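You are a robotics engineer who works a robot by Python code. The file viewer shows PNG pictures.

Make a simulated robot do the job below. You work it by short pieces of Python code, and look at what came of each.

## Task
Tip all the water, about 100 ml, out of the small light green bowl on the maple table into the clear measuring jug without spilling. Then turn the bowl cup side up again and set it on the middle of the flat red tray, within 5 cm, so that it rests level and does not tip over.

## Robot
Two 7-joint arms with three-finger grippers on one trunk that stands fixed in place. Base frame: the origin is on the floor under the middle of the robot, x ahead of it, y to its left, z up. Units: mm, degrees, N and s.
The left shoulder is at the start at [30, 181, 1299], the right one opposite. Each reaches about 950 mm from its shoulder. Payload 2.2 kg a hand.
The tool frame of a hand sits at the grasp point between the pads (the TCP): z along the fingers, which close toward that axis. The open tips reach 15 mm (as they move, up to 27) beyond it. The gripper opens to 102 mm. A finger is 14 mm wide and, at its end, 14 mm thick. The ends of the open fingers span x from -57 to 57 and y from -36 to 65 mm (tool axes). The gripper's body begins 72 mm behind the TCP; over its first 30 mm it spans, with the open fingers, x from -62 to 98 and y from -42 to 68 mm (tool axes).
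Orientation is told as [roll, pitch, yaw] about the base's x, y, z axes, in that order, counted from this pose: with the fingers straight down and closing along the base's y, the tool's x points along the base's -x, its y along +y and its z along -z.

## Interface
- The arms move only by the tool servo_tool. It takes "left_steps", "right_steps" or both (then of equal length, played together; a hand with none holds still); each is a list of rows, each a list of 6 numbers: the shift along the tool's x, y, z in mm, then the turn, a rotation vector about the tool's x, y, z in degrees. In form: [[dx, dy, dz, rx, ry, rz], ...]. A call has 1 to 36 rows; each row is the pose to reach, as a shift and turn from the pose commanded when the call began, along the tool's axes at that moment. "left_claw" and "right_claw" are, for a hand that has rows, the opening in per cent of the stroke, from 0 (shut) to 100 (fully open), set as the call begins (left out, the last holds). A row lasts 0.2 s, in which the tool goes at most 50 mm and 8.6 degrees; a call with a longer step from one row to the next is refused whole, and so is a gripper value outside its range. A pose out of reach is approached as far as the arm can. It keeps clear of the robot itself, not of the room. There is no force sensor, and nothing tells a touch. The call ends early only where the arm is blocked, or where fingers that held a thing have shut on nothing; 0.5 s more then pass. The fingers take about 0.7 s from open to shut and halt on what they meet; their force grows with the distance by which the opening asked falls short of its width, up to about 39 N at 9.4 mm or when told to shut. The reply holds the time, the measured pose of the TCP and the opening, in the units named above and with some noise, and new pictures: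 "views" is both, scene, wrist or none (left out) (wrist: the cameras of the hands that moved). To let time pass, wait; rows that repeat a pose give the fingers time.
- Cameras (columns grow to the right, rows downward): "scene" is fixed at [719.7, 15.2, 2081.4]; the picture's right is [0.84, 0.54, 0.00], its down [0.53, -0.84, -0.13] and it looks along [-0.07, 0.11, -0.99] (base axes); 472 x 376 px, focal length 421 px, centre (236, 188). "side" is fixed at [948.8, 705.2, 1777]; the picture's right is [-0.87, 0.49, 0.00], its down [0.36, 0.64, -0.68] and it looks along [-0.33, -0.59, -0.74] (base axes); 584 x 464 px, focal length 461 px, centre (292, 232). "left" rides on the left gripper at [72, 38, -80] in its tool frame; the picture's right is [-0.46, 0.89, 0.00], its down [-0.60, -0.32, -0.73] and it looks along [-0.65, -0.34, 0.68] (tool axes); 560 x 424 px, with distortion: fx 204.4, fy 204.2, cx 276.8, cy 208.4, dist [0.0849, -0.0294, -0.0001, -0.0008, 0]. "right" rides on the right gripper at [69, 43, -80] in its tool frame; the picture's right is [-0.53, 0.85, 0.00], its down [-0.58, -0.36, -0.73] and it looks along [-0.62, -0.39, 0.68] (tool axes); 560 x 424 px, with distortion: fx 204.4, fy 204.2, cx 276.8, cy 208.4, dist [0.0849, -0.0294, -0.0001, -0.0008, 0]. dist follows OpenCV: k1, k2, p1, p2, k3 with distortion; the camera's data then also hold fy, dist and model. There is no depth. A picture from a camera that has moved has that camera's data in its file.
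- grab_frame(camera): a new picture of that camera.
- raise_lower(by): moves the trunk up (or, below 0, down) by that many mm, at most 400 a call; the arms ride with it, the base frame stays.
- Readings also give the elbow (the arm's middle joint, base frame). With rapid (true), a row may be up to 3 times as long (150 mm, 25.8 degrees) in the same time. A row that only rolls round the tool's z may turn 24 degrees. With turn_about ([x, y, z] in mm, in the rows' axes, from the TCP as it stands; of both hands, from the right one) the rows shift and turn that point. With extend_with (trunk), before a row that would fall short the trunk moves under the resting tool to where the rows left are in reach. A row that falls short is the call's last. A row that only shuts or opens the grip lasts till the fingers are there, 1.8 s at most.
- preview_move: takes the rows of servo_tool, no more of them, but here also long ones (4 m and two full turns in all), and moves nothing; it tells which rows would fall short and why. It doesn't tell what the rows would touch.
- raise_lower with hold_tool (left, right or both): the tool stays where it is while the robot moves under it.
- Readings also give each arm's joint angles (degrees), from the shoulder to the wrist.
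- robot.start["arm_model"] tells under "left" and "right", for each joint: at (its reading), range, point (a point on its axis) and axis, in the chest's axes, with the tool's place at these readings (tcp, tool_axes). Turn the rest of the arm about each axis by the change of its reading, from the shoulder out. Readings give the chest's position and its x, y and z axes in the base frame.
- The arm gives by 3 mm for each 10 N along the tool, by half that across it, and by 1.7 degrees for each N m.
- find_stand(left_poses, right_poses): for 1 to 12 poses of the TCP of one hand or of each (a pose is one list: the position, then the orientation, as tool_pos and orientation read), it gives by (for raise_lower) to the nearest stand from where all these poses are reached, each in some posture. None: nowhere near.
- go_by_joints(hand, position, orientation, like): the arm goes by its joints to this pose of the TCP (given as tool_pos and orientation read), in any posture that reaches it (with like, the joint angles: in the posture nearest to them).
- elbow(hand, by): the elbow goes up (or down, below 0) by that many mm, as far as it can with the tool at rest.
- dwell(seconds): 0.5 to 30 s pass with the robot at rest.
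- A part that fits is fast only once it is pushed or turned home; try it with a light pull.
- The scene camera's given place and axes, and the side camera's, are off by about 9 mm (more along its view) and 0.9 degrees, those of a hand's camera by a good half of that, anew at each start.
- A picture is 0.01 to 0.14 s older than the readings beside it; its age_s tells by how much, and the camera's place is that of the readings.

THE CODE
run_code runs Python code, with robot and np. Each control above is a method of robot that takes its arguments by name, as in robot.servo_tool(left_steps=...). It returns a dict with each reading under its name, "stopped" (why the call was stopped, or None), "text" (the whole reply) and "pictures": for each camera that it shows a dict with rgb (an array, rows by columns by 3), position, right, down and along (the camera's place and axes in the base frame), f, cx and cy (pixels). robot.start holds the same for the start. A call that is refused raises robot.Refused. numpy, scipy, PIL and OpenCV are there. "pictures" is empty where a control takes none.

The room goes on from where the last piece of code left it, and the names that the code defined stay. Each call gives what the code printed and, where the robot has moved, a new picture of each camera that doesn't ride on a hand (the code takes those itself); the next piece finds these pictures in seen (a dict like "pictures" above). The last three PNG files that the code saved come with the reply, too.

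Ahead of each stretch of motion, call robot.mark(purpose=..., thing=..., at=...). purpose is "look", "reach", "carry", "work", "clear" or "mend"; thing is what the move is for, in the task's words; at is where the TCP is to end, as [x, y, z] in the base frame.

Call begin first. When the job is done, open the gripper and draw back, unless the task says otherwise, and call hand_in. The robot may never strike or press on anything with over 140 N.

Request:
begin()

```text
The code runs in /workdir/runs/start0.
t: 0.0
left_tool_pos: [474.3, 319.9, 1365.1]
left_orientation: [0.0, -0.1, 0.1]
left_opening: 99.9
left_joint angles: [3.6, 5.3, 7.1, 89.7, -20.6, 77.3, 0.8]
left_elbow: [124.4, 308.6, 1635.4]
right_tool_pos: [484.7, -98.8, 1343.5]
right_orientation: [0.0, 0.1, 0.0]
right_opening: 99.5
right_joint angles: [-20.7, 11.1, 14.5, 88.5, -19.5, 74.0, 27.5]
right_elbow: [171.4, -248.1, 1630.6]
trunk travel left (down, up): [-383.0, 157.0]
chest position: [4.4, 1.1, 1298.1]
chest axes: [[1.0, 0.0, -0.0026], [0.0, 1.0, -0.0006], [0.0026, 0.0006, 1.0]]
at 0 s; pictures: scene, side
```

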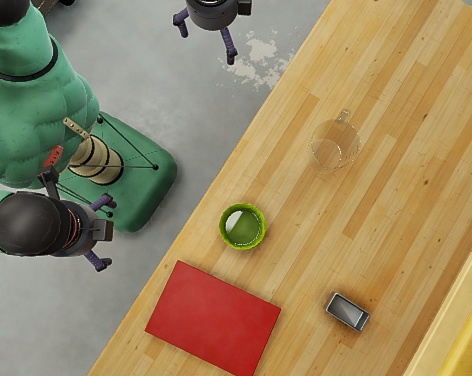

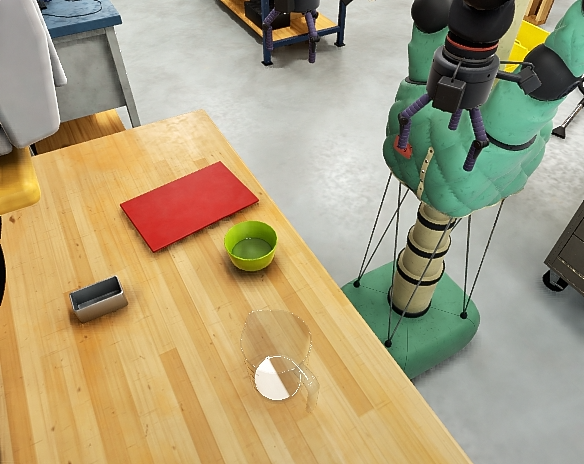

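```python
import numpy as np, cv2, json
from PIL import Image
st=robot.start
print(st.keys())
print(st['arm_model'])
for k,p in st['pictures'].items():
    print(k,{a:b for a,b in p.items() if a!='rgb'})
def crop(p,x0,y0,x1,y1,s,name):
    im=Image.fromarray(p['rgb'] if isinstance(p,dict) else p).crop((x0,y0,x1,y1)).resize(((x1-x0)*s,(y1-y0)*s),Image.BICUBIC); im.save(name)
crop(st['pictures']['scene'],200,90,380,270,6,'a.png')
crop(st['pictures']['side'],200,200,350,420,5,'b.png')
```

```text
dict_keys(['stopped', 'text', 't', 'left_tool_pos', 'left_orientation', 'left_opening', 'left_joint angles', 'left_elbow', 'right_tool_pos', 'right_orientation', 'right_opening', 'right_joint angles', 'right_elbow', 'trunk travel left (down, up)', 'chest position', 'chest axes', 'pictures', 'arm_model'])
{'left': {'at': [3.6, 5.26, 7.14, 89.65, -20.55, 77.32, 0.83], 'range': [[-129.0, 129.0], [-84.0, 118.0], [-26.0, 95.0], [2.0, 147.0], [-164.0, 164.0], [-115.0, 115.0], [-172.0, 172.0]], 'point': [[27.0, 123.1, -155.9], [26.6, 180.4, 1.5], [43.2, 245.3, 176.4], [120.0, 309.6, 339.0], [235.8, 321.3, 350.1], [465.4, 318.0, 299.6], [465.7, 318.1, 229.6]], 'axis': [[-0.0025, 0.3423, 0.9396], [-0.0619, 0.9377, -0.3418], [-0.0619, 0.9377, -0.3418], [-0.0619, 0.9377, -0.3418], [-0.9766, 0.0138, 0.2147], [0.0144, 0.9999, 0.0012], [-0.005, -0.0011, 1.0]], 'slides': [False, False, False, False, False, False, False], 'tcp': [466.5, 318.3, 71.1], 'tool_axes': [[-1.0, -0.0001, -0.005], [-0.0001, 1.0, 0.0011], [0.005, 0.0011, -1.0]]}, 'right': {'at': [-20.7, 11.1, 14.54, 88.54, -19.53, 74.0, 27.52], 'range': [[-129.0, 129.0], [-84.0, 118.0], [-26.0, 95.0], [2.0, 147.0], [-164.0, 164.0], [-115.0, 115.0], [-172.0, 172.0]], 'point': [[27.0, -124.5, -156.0], [26.6, -182.1, 1.3], [59.8, -233.2, 178.3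], [167.2, -247.3, 335.6], [276.2, -204.9, 340.1], [476.9, -100.7, 276.2], [477.2, -100.7, 206.2]], 'axis': [[0.0025, 0.3435, -0.9392], [-0.3543, 0.8785, 0.3204], [-0.3543, 0.8785, 0.3204], [-0.3543, 0.8785, 0.3204], [0.8541, 0.4435, -0.2716], [-0.4612, 0.8873, -0.0015], [0.0044, 0.0006, -1.0]], 'slides': [False, False, False, False, False, False, False], 'tcp': [477.9, -100.6, 47.7], 'tool_axes': [[-1.0, 0.0009, -0.0044], [0.0009, 1.0, 0.0006], [0.0044, 0.0006, -1.0]]}}
scene {'position': array([ 719.7,   15.2, 2081.4]), 'right': array([0.8447, 0.5352, 0.    ]), 'down': array([ 0.5304, -0.8371, -0.134 ]), 'along': array([-0.0717,  0.1132, -0.991 ]), 'f': 421.4, 'cx': 236.0, 'cy': 188.0, 'age_s': 0.133}
right {'position': array([ 417.2,  -54.5, 1423.1]), 'right': array([ 0.5354,  0.8446, -0.0017]), 'down': array([ 0.5774, -0.3646,  0.7306]), 'along': array([ 0.6164, -0.3921, -0.6828]), 'f': 204.4, 'cx': 276.8, 'cy': 208.4, 'fy': 204.2, 'dist': array([ 0.0849, -0.0294, -0.0001, -0.0008,  0.    ]), 'model': 'radial', 'age_s': 0.14}
left {'position': array([ 401.5,  357.5, 1444.1]), 'right': array([ 0.4636,  0.8861, -0.0017]), 'down': array([ 0.6045, -0.3149,  0.7317]), 'along': array([ 0.6478, -0.3402, -0.6816]), 'f': 204.4, 'cx': 276.8, 'cy': 208.4, 'fy': 204.2, 'dist': array([ 0.0849, -0.0294, -0.0001, -0.0008,  0.    ]), 'model': 'radial', 'age_s': 0.125}
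side {'position': array([ 948.8,  705.2, 1777. ]), 'right': array([-0.8716,  0.4901,  0.    ]), 'down': array([ 0.3603,  0.6408, -0.6779]), 'along': array([-0.3323, -0.5909, -0.7351]), 'f': 460.8, 'cx': 292.0, 'cy': 232.0, 'age_s': 0.123}
at 0 s; pictures: a.png, b.png
```

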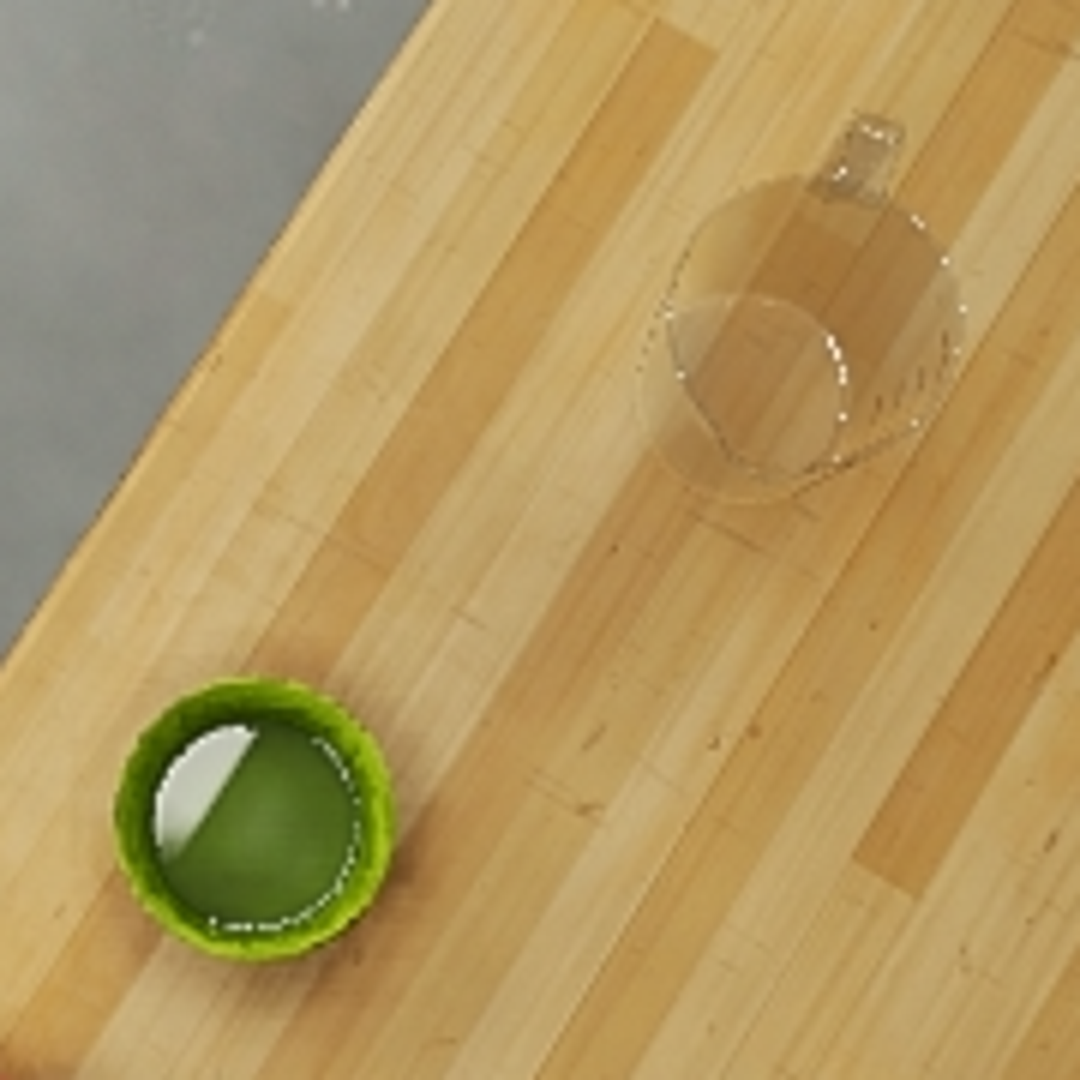

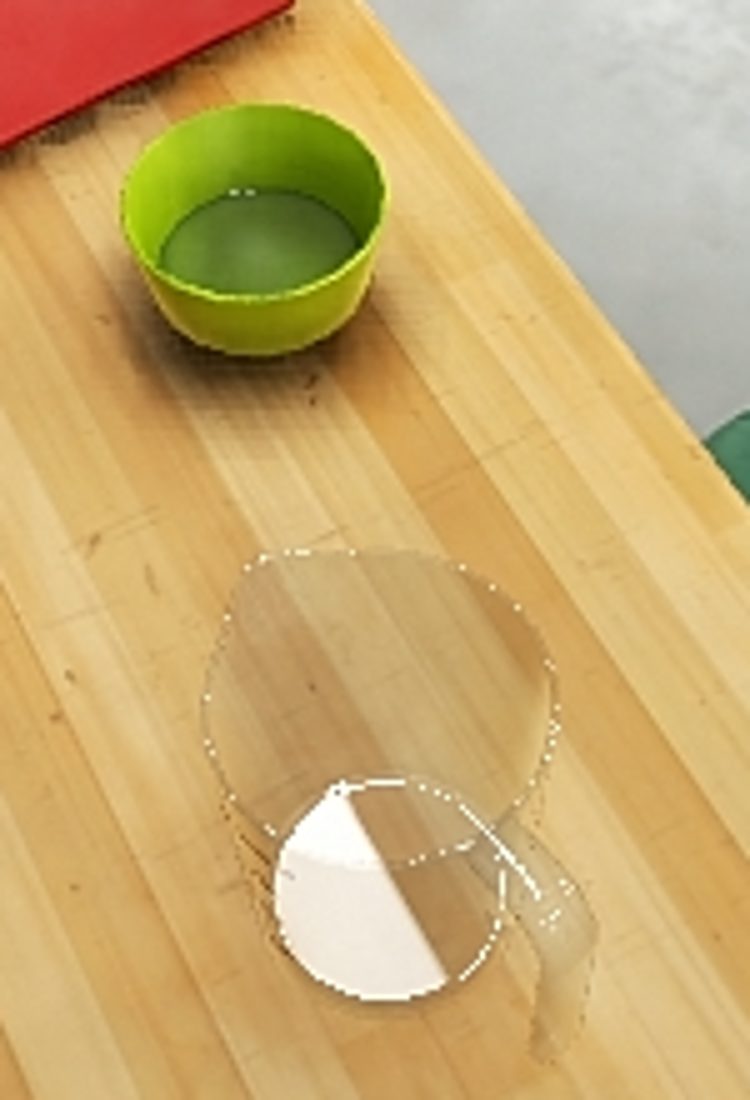

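```python
P=st['pictures']
def ray(p,u,v):
    if 'dist' in p:
        K=np.array([[p['f'],0,p['cx']],[0,p['fy'],p['cy']],[0,0,1]])
        x,y=cv2.undistortPointsIter(np.array([[[u,v]]],float),K,np.array(p['dist']),None,None,(3,100,1e-9))[0,0]
    else:
        x=(u-p['cx'])/p['f']; y=(v-p['cy'])/p['f']
    d=p['along']+x*p['right']+y*p['down']; return np.array(p['position']),d/np.linalg.norm(d)
def proj(p,X):
    X=np.atleast_2d(X)-p['position']
    c=np.stack([X@p['right'],X@p['down'],X@p['along']],1)
    if 'dist' in p:
        K=np.array([[p['f'],0,p['cx']],[0,p['fy'],p['cy']],[0,0,1]])
        return cv2.projectPoints(c,np.zeros(3),np.zeros(3),K,np.array(p['dist']))[0][:,0]
    return np.stack([c[:,0]/c[:,2]*p['f']+p['cx'],c[:,1]/c[:,2]*p['f']+p['cy']],1)
def tri(*obs):
    A=np.zeros((3,3));b=np.zeros(3);R=[]
    for p,u,v in obs:
        o,d=ray(p,u,v);M=np.eye(3)-np.outer(d,d);A+=M;b+=M@o;R.append((o,M))
    X=np.linalg.solve(A,b); return X.round(1),[round(np.linalg.norm(M@(X-o)),1) for o,M in R]
def onz(p,u,v,z):
    o,d=ray(p,u,v);return o+d*(z-o[2])/d[2]
S,D=P['scene'],P['side']
print('bowl rim',tri((S,200+255/6,90+820/6),(D,200+255/5,200+200/5)))
print('jug rim',tri((S,200+815/6,90+322/6),(D,200+381/5,200+705/5)))
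print('jug base',tri((S,200+742/6,90+398/6),(D,200+390/5,200+888/5)))
for a,b in [((178,261),(259,200)),((281,308),(154,252)),((145,330),(220,161))]:
    print(tri((S,*a),(D,*b)))
for k in ['left','right']:
    Image.fromarray(P[k]['rgb']).resize((1120,848),Image.BICUBIC).save(k+'.png')
```

```text
bowl rim (array([ 701.9,   65.4, 1013.4]), [np.float64(7.6), np.float64(7.6)])
jug rim (array([ 787.6,  351.6, 1086.9]), [np.float64(6.5), np.float64(6.5)])
jug base (array([787.5, 350.2, 946.8]), [np.float64(6.9), np.float64(6.9)])
(array([604.7, -98.9, 954.7]), [np.float64(8.8), np.float64(8.8)])
(array([896.7, -56.8, 959.9]), [np.float64(7.9), np.float64(7.9)])
(array([ 630.5, -289.9,  960.3]), [np.float64(8.1), np.float64(8.1)])
at 0 s; pictures: left.png, right.png
```

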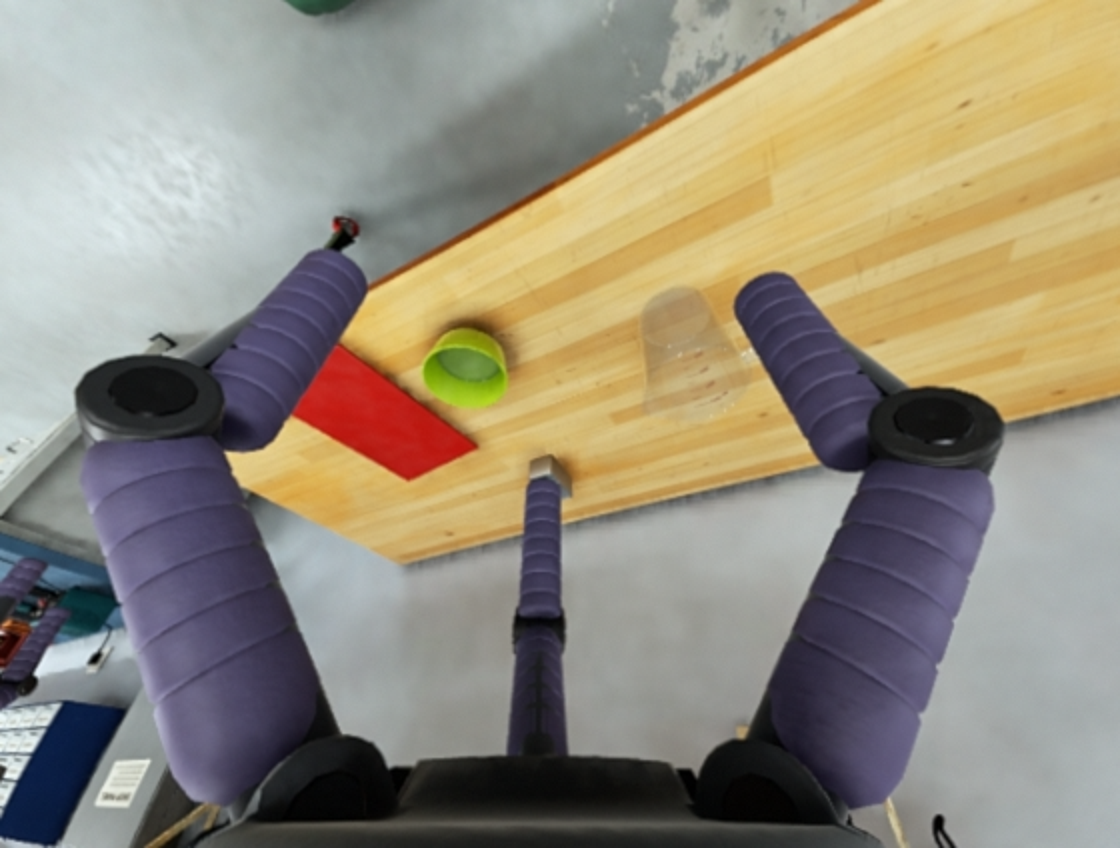

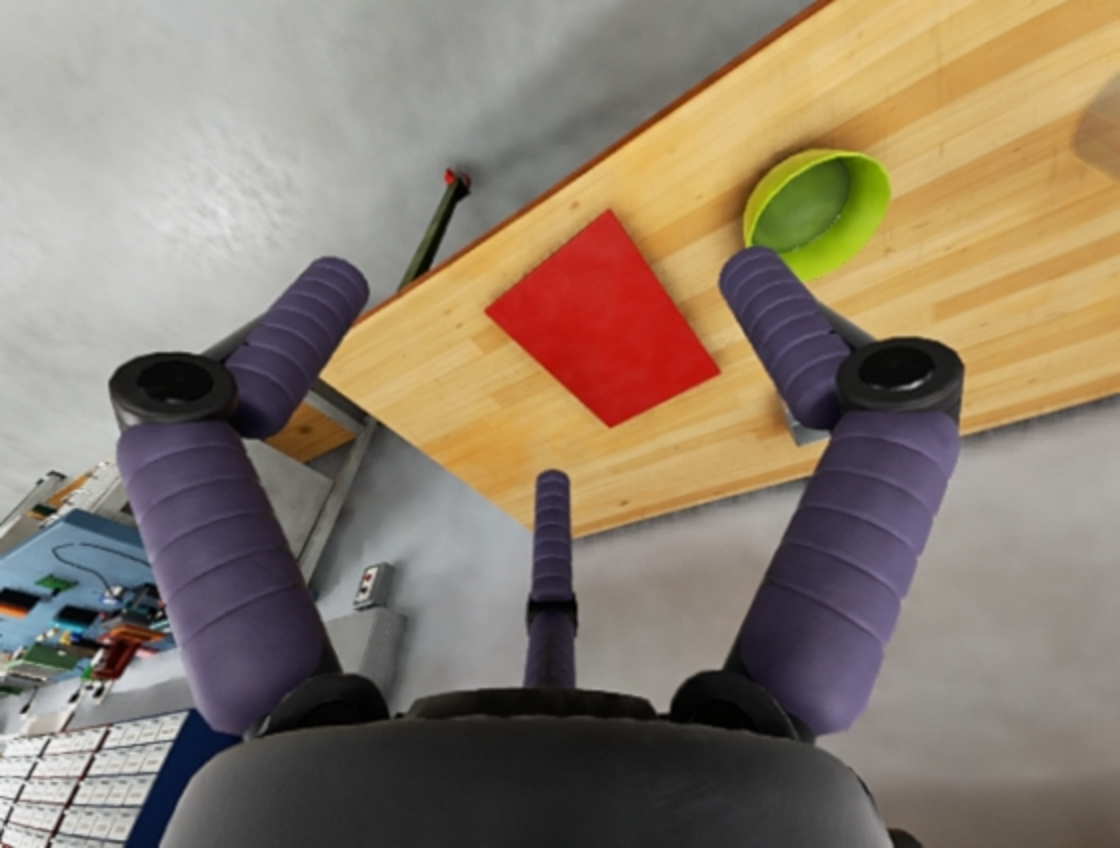

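```python
crop(P['right'],230,60,470,230,5,'a.png')
crop(P['left'],140,130,400,260,5,'b.png')
crop(P['side'],60,100,300,330,5,'c.png')
```

```text
at 0 s; pictures: a.png, b.png, c.png
```

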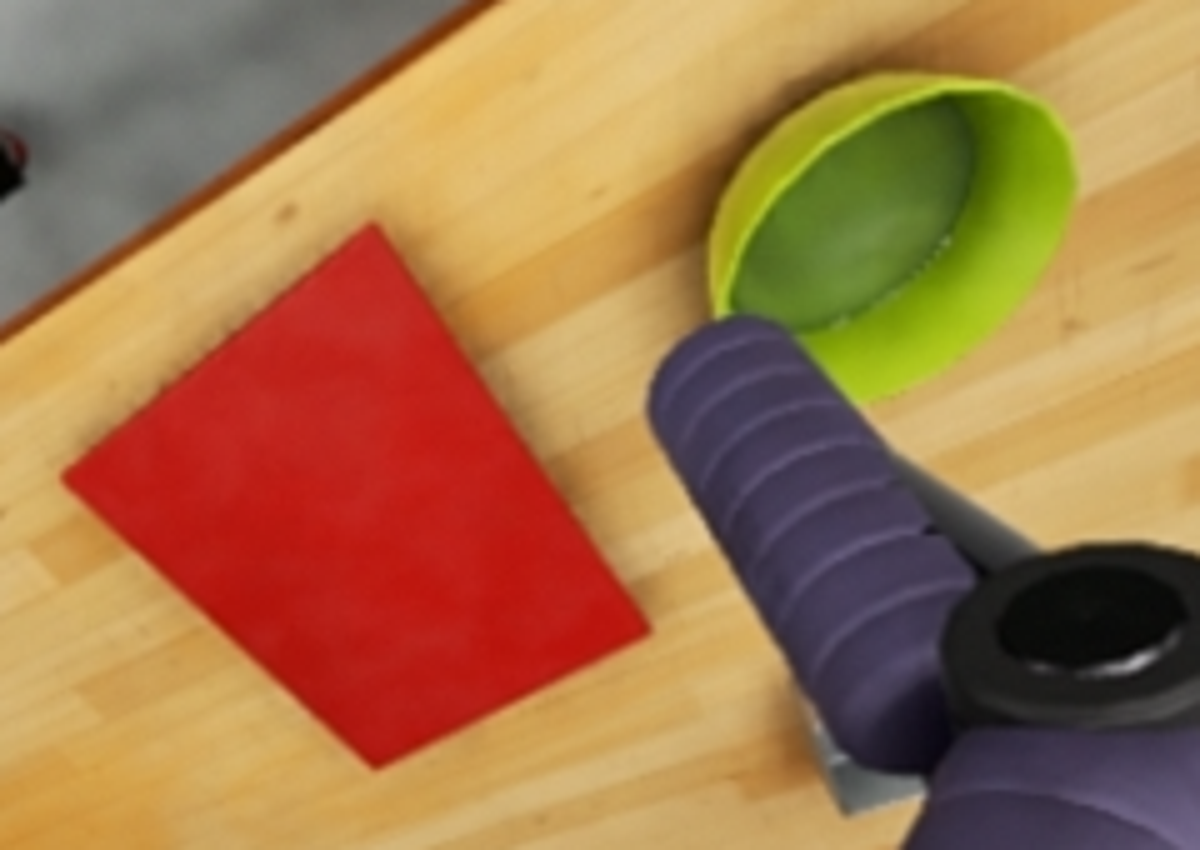

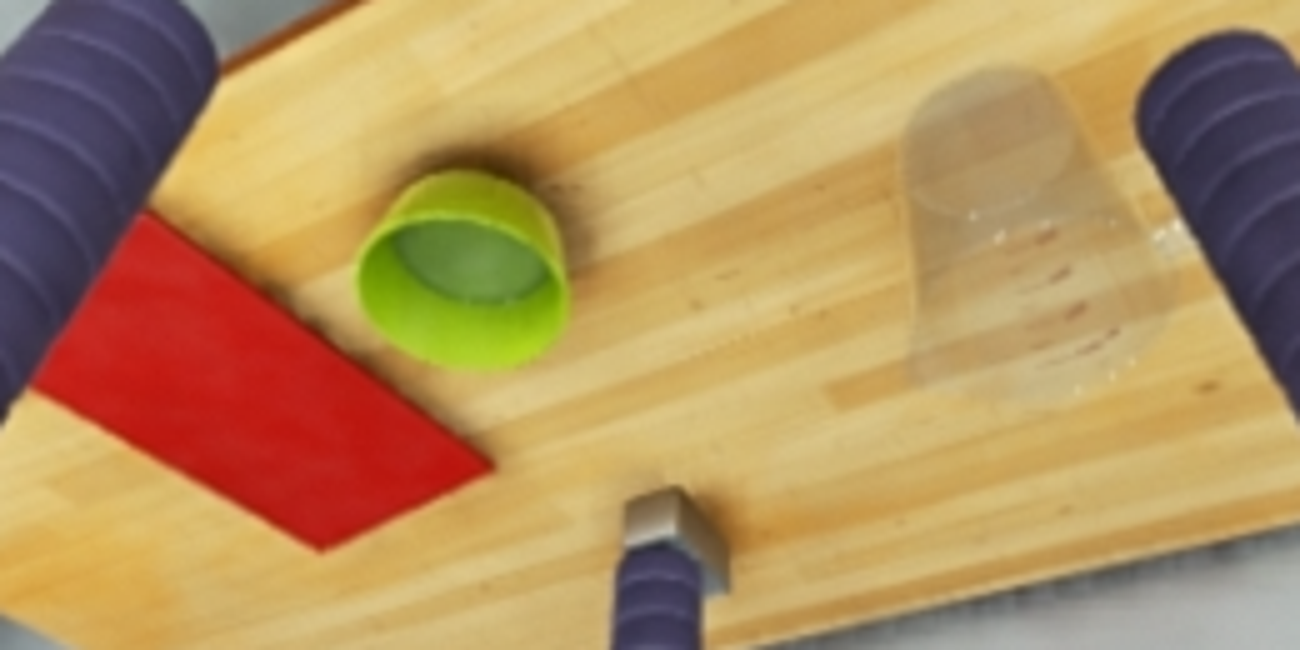

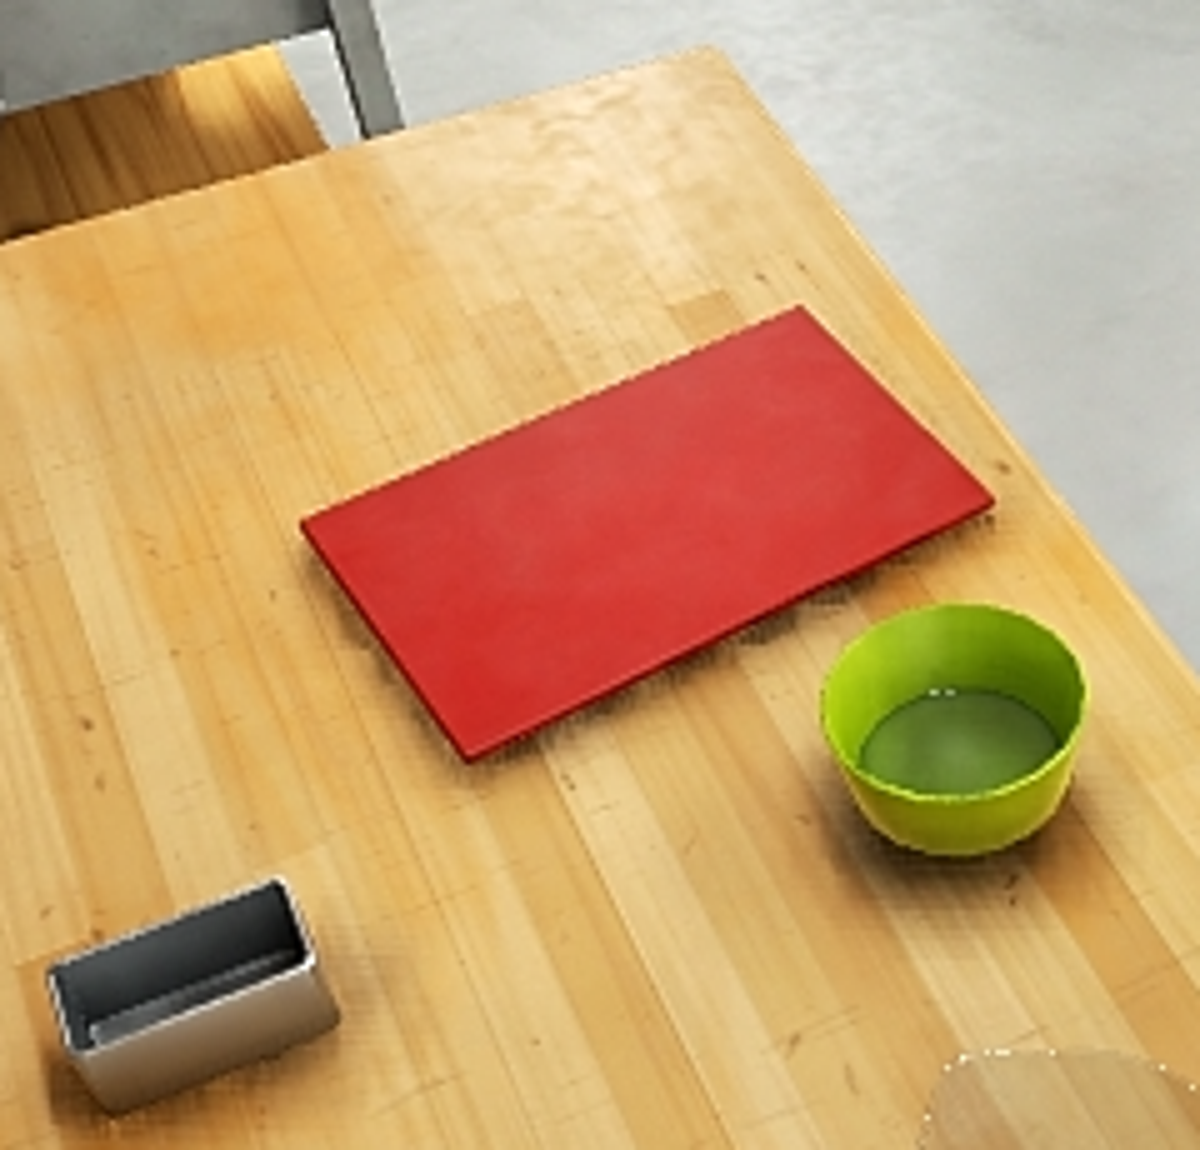

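```python
crop(P['scene'],60,170,380,376,4,'d.png')
crop(P['scene'],160,0,280,80,8,'e.png')
crop(P['side'],250,0,520,190,5,'f.png')
```

```text
at 0 s; pictures: d.png, e.png, f.png
```

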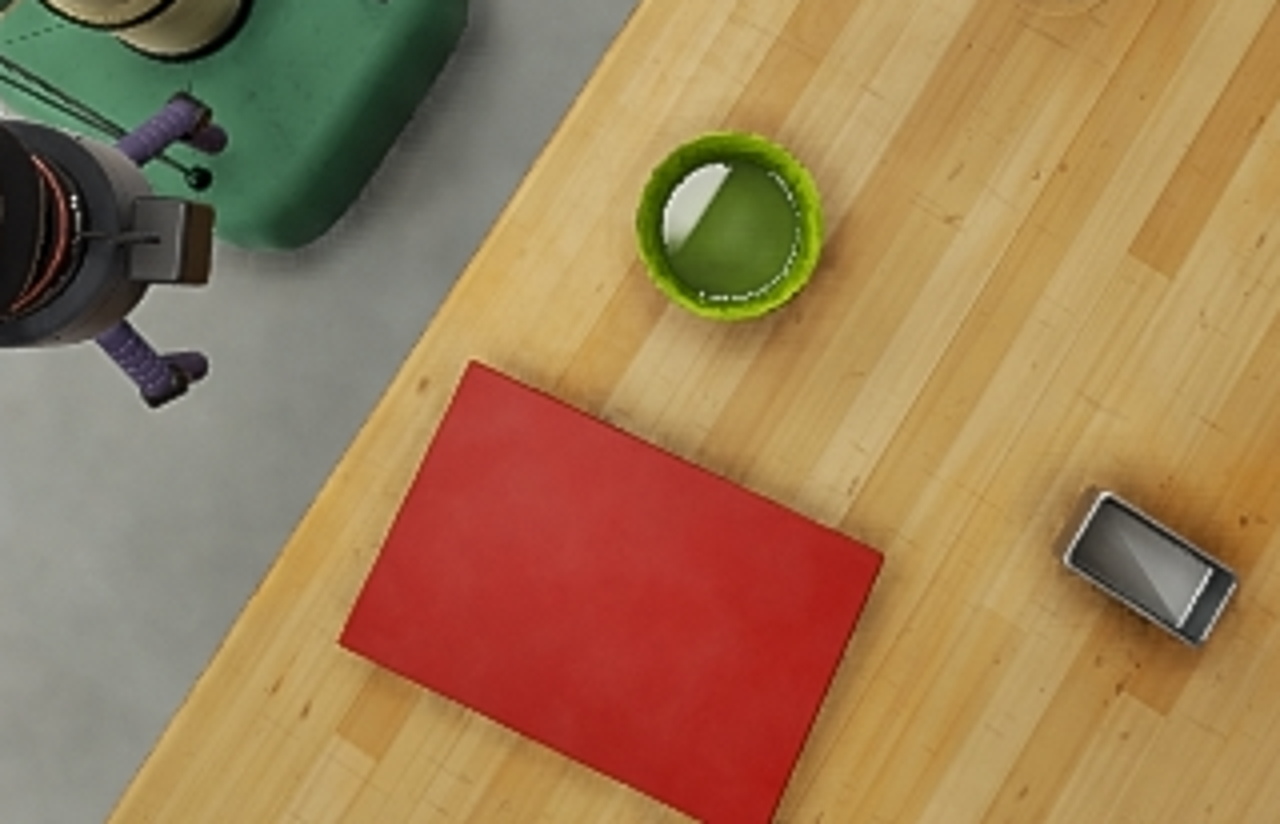

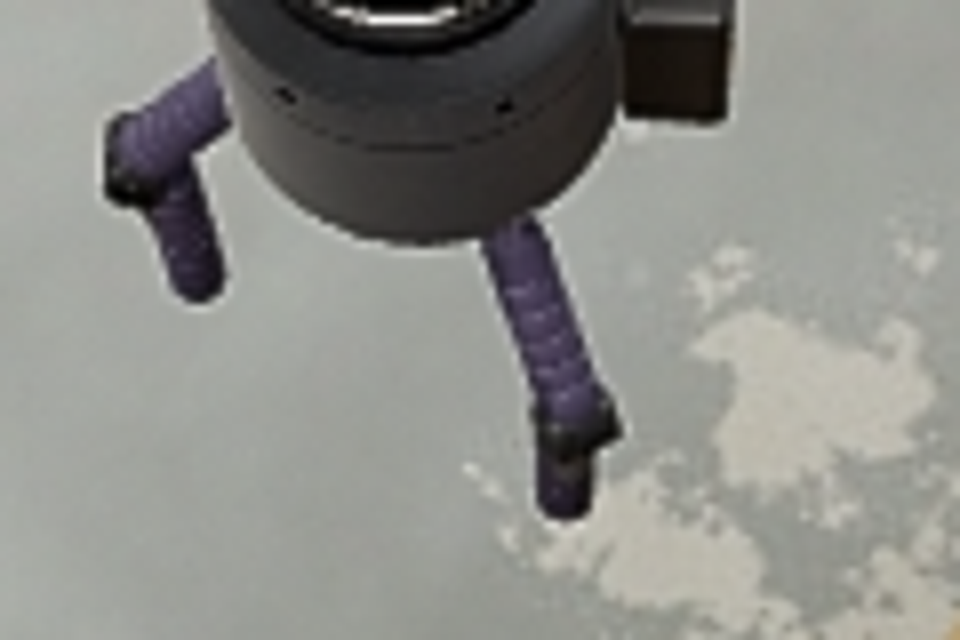

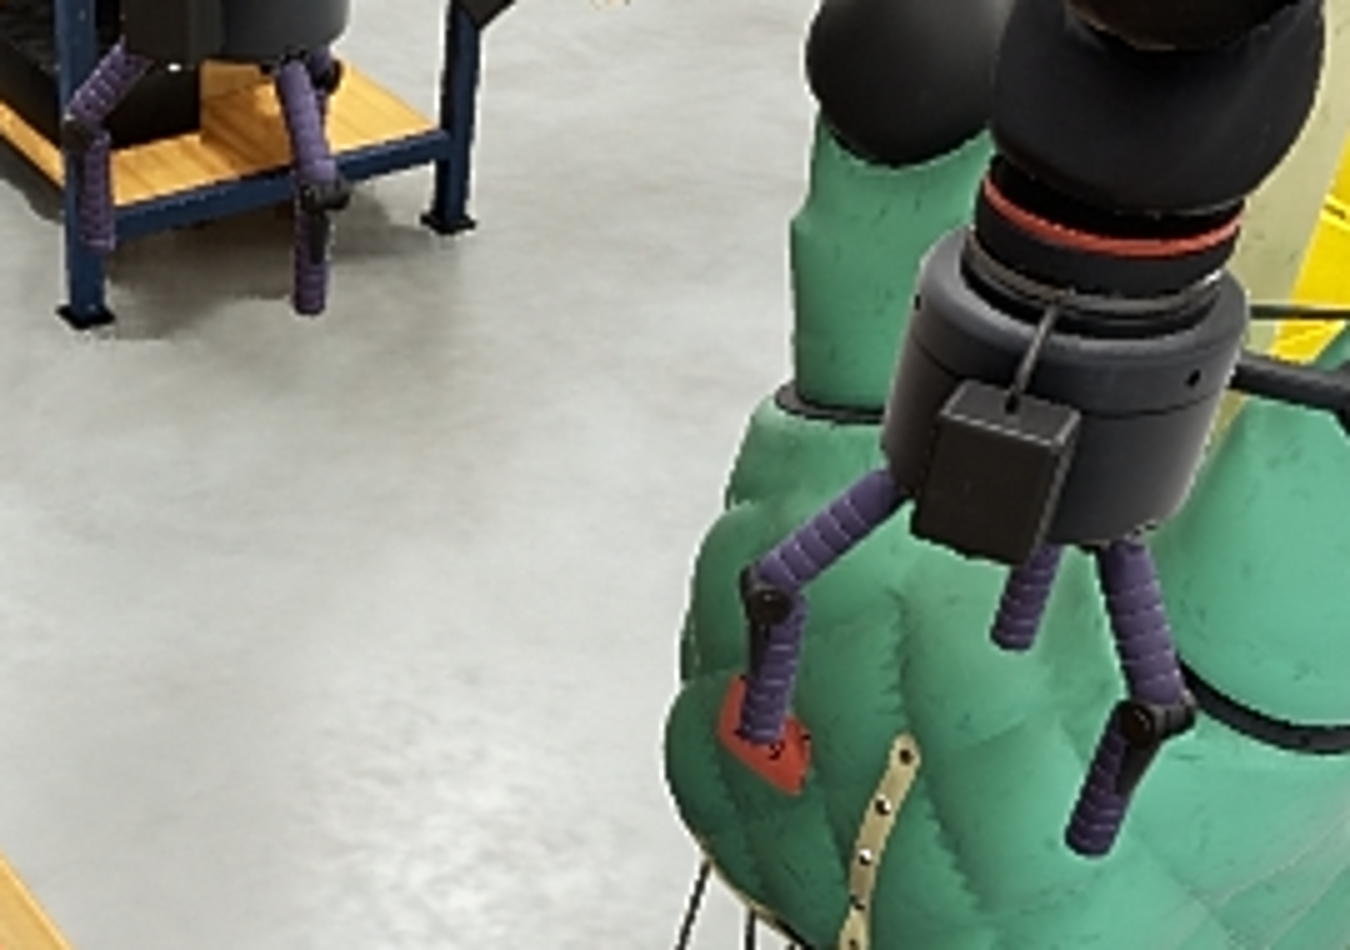

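```python
from scipy.spatial.transform import Rotation as Rot
from scipy.optimize import least_squares
np.set_printoptions(precision=2,suppress=True,linewidth=160)
R0=np.diag([-1.,1,-1])
def o2R(o): return Rot.from_euler('xyz',o,degrees=True).as_matrix()@R0
def R2o(R): return Rot.from_matrix(R@R0.T).as_euler('xyz',degrees=True)
def adj(p,e):
    # e: shift and rotation in the camera's own axes
    C=np.stack([p['right'],p['down'],p['along']],1)
    q=dict(p); q['position']=p['position']+C@e[:3]
    C2=C@Rot.from_rotvec(e[3:],degrees=True).as_matrix()
    q['right'],q['down'],q['along']=C2.T
    return q
sa=lambda x,y:(200+x/6,90+y/6); sd=lambda x,y:(60+x/4,170+y/4); se=lambda x,y:(160+x/8,y/8)
db=lambda x,y:(200+x/5,200+y/5); dc=lambda x,y:(60+x/5,100+y/5); df=lambda x,y:(250+x/5,y/5)
ra=lambda x,y:(230+x/5,60+y/5); lb=lambda x,y:(140+x/5,130+y/5)
FA,FB,FC=np.array([-50.2,-29,14.]),np.array([50.2,-29,14.]),np.array([0,58,14.])
TL=lambda v:np.array(st['left_tool_pos'])+o2R(st['left_orientation'])@v
TR=lambda v:np.array(st['right_tool_pos'])+o2R(st['right_orientation'])@v
known=[('side',TL(FA),df(762,730)),('side',TL(FB),df(1013,636)),('side',TL(FC),df(1089,838)),('side',TR(FA),df(98,243)),('side',TR(FC),df(310,307)),
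('scene',TL(FB),se(197,278)),('scene',TL(FA),se(564,496)),('scene',TR(FC),sd(213,140)),('scene',TR(FA),sd(194,366))]
for c,X,uv in known: print(c,proj(P[c],X)[0]-uv)
pts=[('tray',{'scene':sd(472,360),'side':dc(996,499),'right':ra(373,224),'left':lb(146,210)}),
('tray',{'scene':sd(885,554),'side':dc(469,757),'right':ra(652,631),'left':lb(497,467)}),
('tray',{'scene':sd(339,643),'side':dc(802,305),'right':ra(62,480)}),
('tray',{'side':dc(300,523),'right':ra(376,771),'left':lb(322,553)}),
('tab',{'scene':sd(423,384),'side':dc(1003,467),'right':ra(287,212)}),
('tab',{'scene':sa(590,808),'side':dc(795,1042),'right':ra(1072,325),'left':lb(697,304)}),
('tab',{'scene':sd(305,712),'side':dc(761,277)}),
('tab',{'scene':sd(275,686),'side':dc(802,266)}),
('tab',{'scene':sa(714,742),'side':db(71,676)}),
('tab',{'scene':sa(755,732),'side':db(56,717)}),
('tab',{'scene':sa(613,549),'side':db(312,687)}),
('tab',{'scene':sa(874,626),'side':db(75,887)}),
]
cams=['scene','side','left','right']
def unpack(x): return {c:adj(P[c],x[6*i:6*i+6]) for i,c in enumerate(cams)}
def res(x):
    C=unpack(x); r=[]
    for i,c in enumerate(cams):
        s=np.array([5,5,8,.55,.55,.55])*(1 if i<2 else .55); r+=list(x[6*i:6*i+6]/s)
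    for c,X,uv in known: r+=list((proj(C[c],X)[0]-uv)/0.7)
    for j,(k,ob) in enumerate(pts):
        X=np.array([x[26+2*j],x[27+2*j],x[24] if k=='tab' else x[25]])
        for c,uv in ob.items(): r+=list((proj(C[c],X)[0]-uv)/0.4)
    return np.array(r)
x0=np.r_[np.zeros(24),945,953,np.concatenate([onz(P['side'],*ob['side'],950)[:2] for k,ob in pts])]
s=least_squares(res,x0); x=s.x
print(x[:24].reshape(4,6),x[24:26],x[26:].reshape(-1,2),s.cost,len(s.fun)); print(s.fun)
print(np.sqrt(np.diag(np.linalg.inv(s.jac.T@s.jac)))[24:30])
C=unpack(x)
def overlay(p,curves,box,s,name):
    x0,y0,x1,y1=box
    im=np.array(Image.fromarray(p['rgb']).crop(box).resize(((x1-x0)*s,(y1-y0)*s),Image.BICUBIC))
    for cv in curves:
        for u,v in proj(p,cv):
            if abs(u)<2000 and abs(v)<2000: cv2.circle(im,(int(round((u-x0)*s)),int(round((v-y0)*s))),1,(255,0,255),-1)
    Image.fromarray(im).save(name); return im
def circ(c,r,n=60):
    a=np.linspace(0,2*np.pi,n,endpoint=False); return np.array(c)+r*np.stack([np.cos(a),np.sin(a),0*a],1)
overlay(C['left'],[np.array([TL(v) for v in circ(F+[0,0,dz],7)]) for F in (FA,FB,FC) for dz in (1,-19)],(100,100,460,320),3,'a.png')
overlay(C['right'],[np.array([TR(v) for v in circ(F+[0,0,dz],7)]) for F in (FA,FB,FC) for dz in (1,-19)],(100,100,460,320),3,'b.png');
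```

```text
side [-0.43  0.52]
side [-0.67  0.49]
side [-0.11  0.57]
side [-0.42  1.01]
side [-0.59  0.09]
scene [-4.07 -3.97]
scene [-3.94 -3.63]
scene [-4.68 -4.19]
scene [-4.58 -3.99]
[[-2.96  0.27  2.    0.48 -0.41  0.33]
 [-1.26  1.14 -1.18 -0.04  0.07 -0.18]
 [ 1.    1.94  1.46 -0.32  0.14 -0.12]
 [-0.42 -0.61 -1.12  0.15  0.01 -0.26]] [938.44 950.63] [[ 595.17  -98.21]
 [ 890.35  -59.84]
 [ 621.2  -294.11]
 [ 916.98 -255.82]
 [ 575.3  -129.65]
 [ 817.43  151.92]
 [ 625.84 -345.42]
 [ 600.52 -342.67]
 [ 850.7   207.11]
 [ 863.55  221.21]
 [ 766.78  259.33]
 [ 885.03  291.9 ]] 7.9176785873564635 108
[-0.59  0.05  0.25  0.88 -0.75  0.6  -0.25  0.23 -0.15 -0.08  0.12 -0.33  0.36  0.71  0.33 -1.04  0.45 -0.4  -0.15 -0.22 -0.25  0.51  0.05 -0.85 -0.07 -0.08
 -0.51  0.19  0.11  0.2   0.39  0.3   0.06 -0.81 -0.32 -0.08  0.   -0.28  0.01 -0.11  0.45  0.38 -0.41  0.02  0.11 -0.41  0.3  -0.07  0.29  0.4  -0.83  0.19
 -0.29  0.5   0.67 -0.32 -0.44  0.75  0.07 -0.52 -0.55  0.47 -0.65  0.06 -0.23  0.04 -0.07 -0.28 -0.06 -0.26  0.18 -0.01  0.67  0.05 -0.11  0.45 -0.69 -0.04
 -0.58  0.46 -0.16 -0.1   0.26 -0.56  0.16 -0.07  0.01 -0.32  0.27  0.33  0.48 -0.06  0.25  0.53  0.45  0.09  0.02 -0.04 -0.02 -0.03  0.41 -0.01  0.14 -0.3
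  0.34 -0.3  -0.06 -0.33]
[2.69 2.71 1.46 1.82 1.8  1.91]
at 0 s; pictures: a.png, b.png
```

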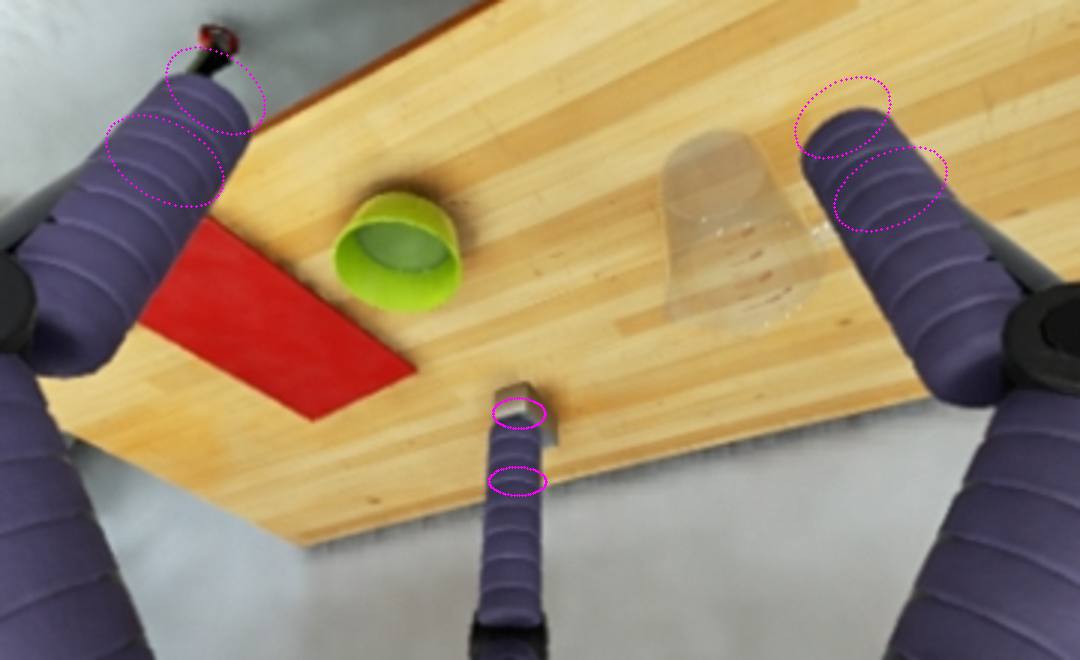

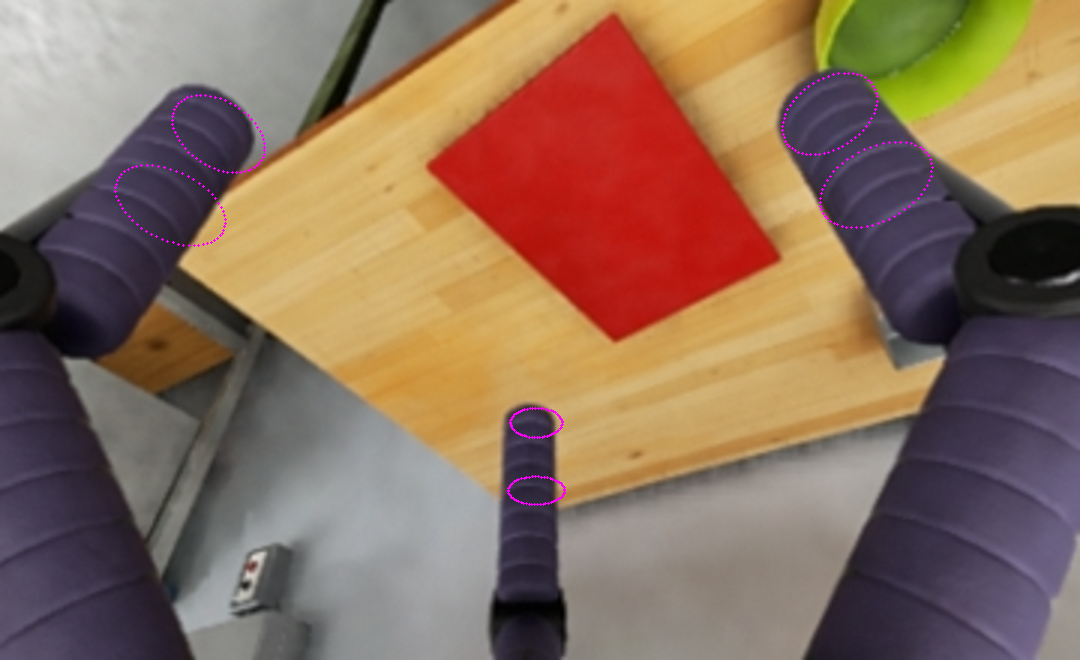

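```python
def sub_contours(f,thr,up=4):
    g=cv2.resize(f.astype(np.float32),None,fx=up,fy=up,interpolation=cv2.INTER_CUBIC)
    cs,_=cv2.findContours((g>thr).astype(np.uint8),cv2.RETR_LIST,cv2.CHAIN_APPROX_NONE)
    return [(c[:,0]+0.5)/up for c in cs]
def rays(p,uv):
    uv=np.asarray(uv,float)
    if 'dist' in p:
        K=np.array([[p['f'],0,p['cx']],[0,p['fy'],p['cy']],[0,0,1]])
        xy=cv2.undistortPointsIter(uv[:,None],K,np.array(p['dist']),None,None,(3,50,1e-9))[:,0]
    else: xy=(uv-[p['cx'],p['cy']])/p['f']
    d=p['along']+xy[:,:1]*p['right']+xy[:,1:]*p['down']
    return np.array(p['position']),d/np.linalg.norm(d,axis=1)[:,None]
fing={}
for c,boxes in {'left':[(FB,(135,127,186,175)),(FC,(366,130,420,170)),(FA,(258,252,286,275))],'right':[(FB,(135,125,186,152)),(FC,(358,120,415,165)),(FA,(262,230,290,262))]}.items():
    im=P[c]['rgb'].astype(float); g=im[...,1]
    allp=np.concatenate(sub_contours(g,112))
    fing[c]=[]
    for F,(x0,y0,x1,y1) in boxes:
        q=allp[(allp[:,0]>x0)&(allp[:,0]<x1)&(allp[:,1]>y0)&(allp[:,1]<y1)][::12]
        fing[c].append((F,q))
def showpts(p,q,box,s,name):
    x0,y0,x1,y1=box
    im=np.array(Image.fromarray(p['rgb']).crop(box).resize(((x1-x0)*s,(y1-y0)*s),Image.BICUBIC))
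    for u,v in q: cv2.circle(im,(int(round((u-x0)*s)),int(round((v-y0)*s))),1,(255,0,0),-1)
    Image.fromarray(im).save(name); return im
for c,n in (('left','a.png'),('right','b.png')): showpts(P[c],np.concatenate([q for F,q in fing[c]]),(120,110,440,290),4,n)
```

```text
at 0 s; pictures: a.png, b.png
```

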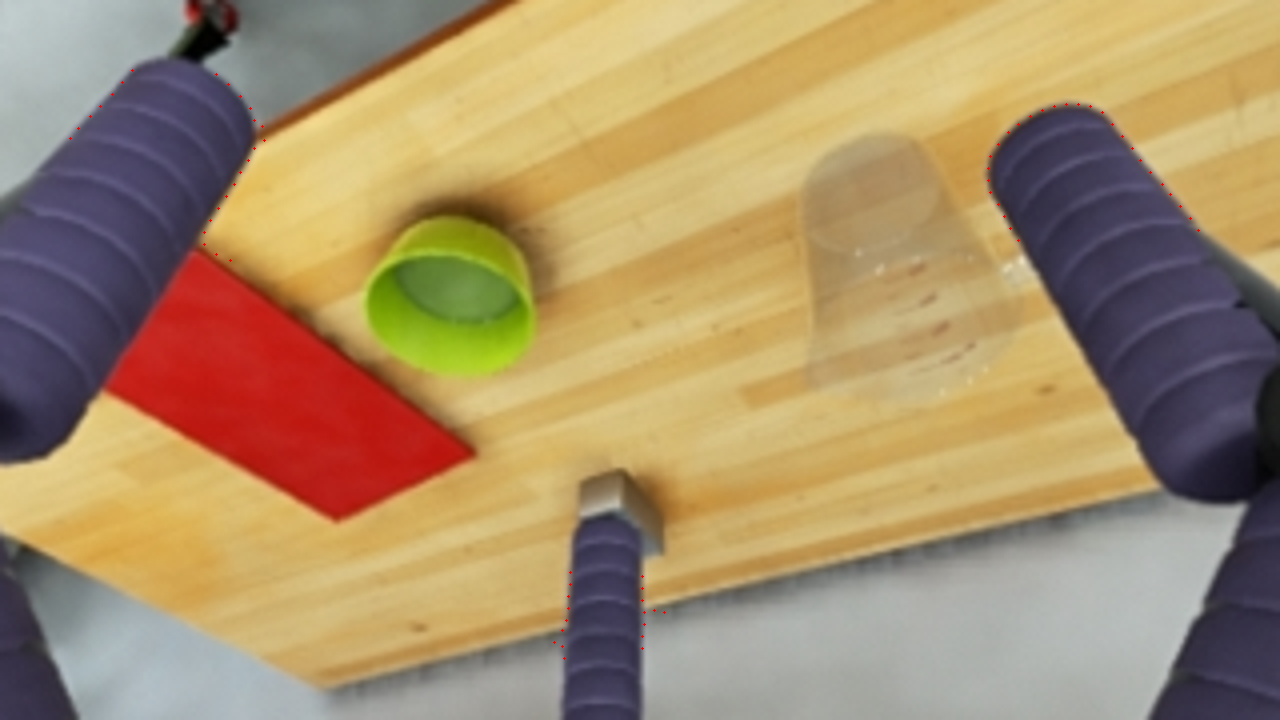

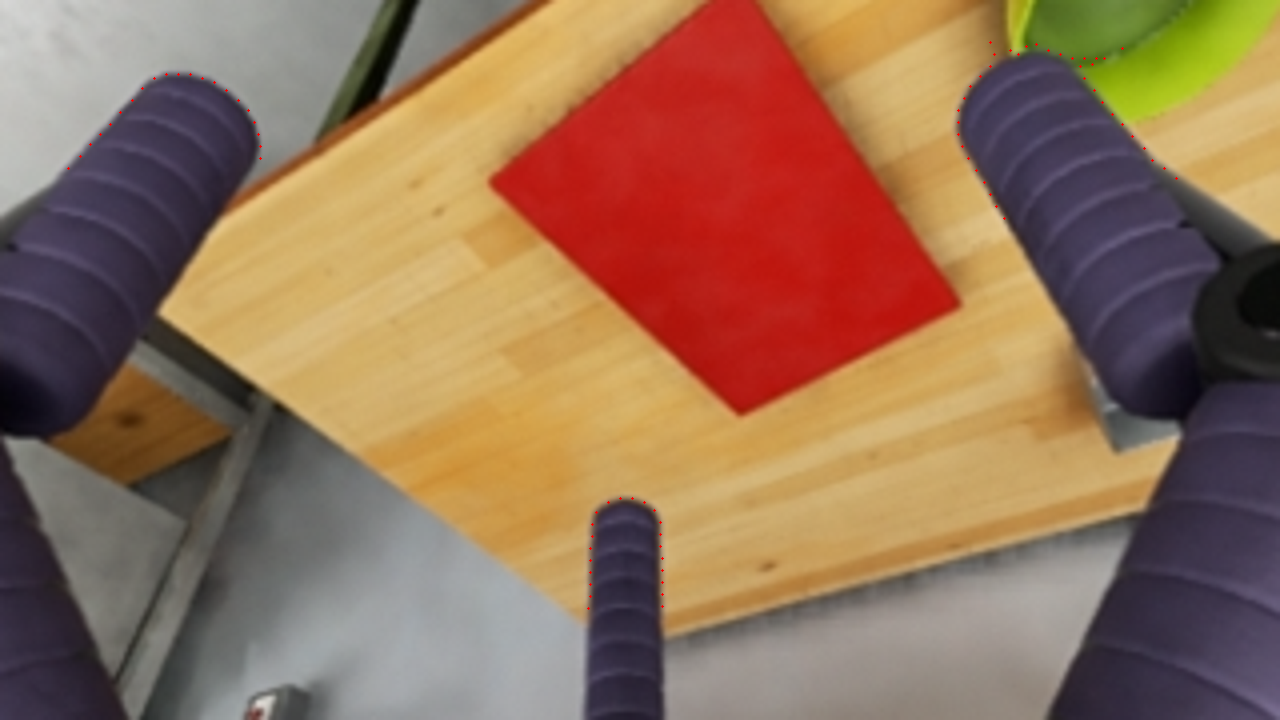

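```python
def fing_sd(p,pos,R,F,q,zt=15,rr=2.0):
    o,d=rays(p,q); o=R.T@(o-pos); d=d@R
    t=np.arange(50,230,0.5)
    X=o+d[:,None]*t[None,:,None]
    a=np.hypot(X[...,0]-F[0],X[...,1]-F[1])-(7-rr); b=X[...,2]-(zt-rr)
    sdv=np.minimum(np.maximum(a,b),0)+np.hypot(np.maximum(a,0),np.maximum(b,0))-rr
    return sdv.min(1)
def circ_res(p,q,cx,cy,z,r):
    o,d=rays(p,q); X=o+d*((z-o[2])/d[:,2])[:,None]
    return np.hypot(X[:,0]-cx,X[:,1]-cy)-r
rim={'scene':[sa(*a) for a in [(114,818),(255,678),(396,820),(255,963),(155,721),(353,718),(355,919),(156,921)]],
'side':[db(*a) for a in [(121,205),(260,102),(390,195),(255,303),(165,132),(350,128),(340,277),(170,284)]],
'right':[ra(*a) for a in [(1077,175),(1040,98),(960,77),(850,117),(770,192),(725,280),(900,393),(1000,322),(1050,255)]],
'left':[lb(*a) for a in [(355,275),(440,209),(530,238),(571,305),(485,373),(400,345),(545,353),(380,228)]]}
wat={'scene':[sa(*a) for a in [(153,820),(258,722),(360,826),(255,930)]],
'side':[db(*a) for a in [(160,255),(255,188),(355,228),(195,207),(320,200)]],
'right':[ra(*a) for a in [(975,155),(950,238),(890,298),(830,328)]],
'left':[lb(*a) for a in [(397,250),(430,288),(490,305),(540,285)]]}
jr={'scene':[sa(*a) for a in [(667,315),(700,228),(770,178),(915,220),(945,260),(964,310),(958,350),(914,424),(681,375)]],
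'side':[db(*a) for a in [(207,697),(210,750),(232,798),(270,832),(400,863),(463,847),(530,797),(558,725),(552,667),(518,607),(462,567)]]}
jb={'scene':[sa(*a) for a in [(640,395),(745,294),(831,342),(843,416),(745,503),(685,482)]],
'side':[db(*a) for a in [(275,895),(390,782),(503,885),(385,1000),(310,970),(470,965)]]}
N=len(x0)
def res2(x,rep=False):
    C=unpack(x); r=list(res(x[:N])); y=x[N:]
    for c in ('left','right'):
        for F,q in fing[c]:
            v=fing_sd(C[c],np.array(st[c+'_tool_pos']),o2R(st[c+'_orientation']),F,q,y[13])
            if rep: print(c,v)
            r+=list(np.sign(v)*np.sqrt(np.log1p((v/0.8)**2)))
    for name,ob,a in (('rim',rim,y[0:4]),('wat',wat,(y[0],y[1],y[4],y[5])),('jr',jr,y[6:10]),('jb',jb,(y[6],y[7],y[10],y[11]))):
        for c,q in ob.items():
            v=circ_res(C[c],q,*a); r+=list(v/1.0)
            if rep: print(name,c,v)
    r+=[y[12],(y[13]-15)/0.7]
    return np.array(r)
s2=least_squares(res2,np.r_[x,695,65,1005,60,965,45,780,350,1080,58,945,45,0,15],diff_step=None); x2=s2.x
print(x2[:24].reshape(4,6),x2[24:26],x2[26:34].reshape(-1,2),x2[N:],s2.cost); res2(x2,True)
C=unpack(x2); y=x2[N:]
print(np.sqrt(np.diag(np.linalg.inv(s2.jac.T@s2.jac)))[[24,25]+list(range(N,N+12))])
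```

```text
Traceback (most recent call last):
  File "code7", line 24, in <module>
    N=len(x0)
TypeError: object of type 'int' has no len()
at 0 s; pictures: none, as the robot has not moved
```

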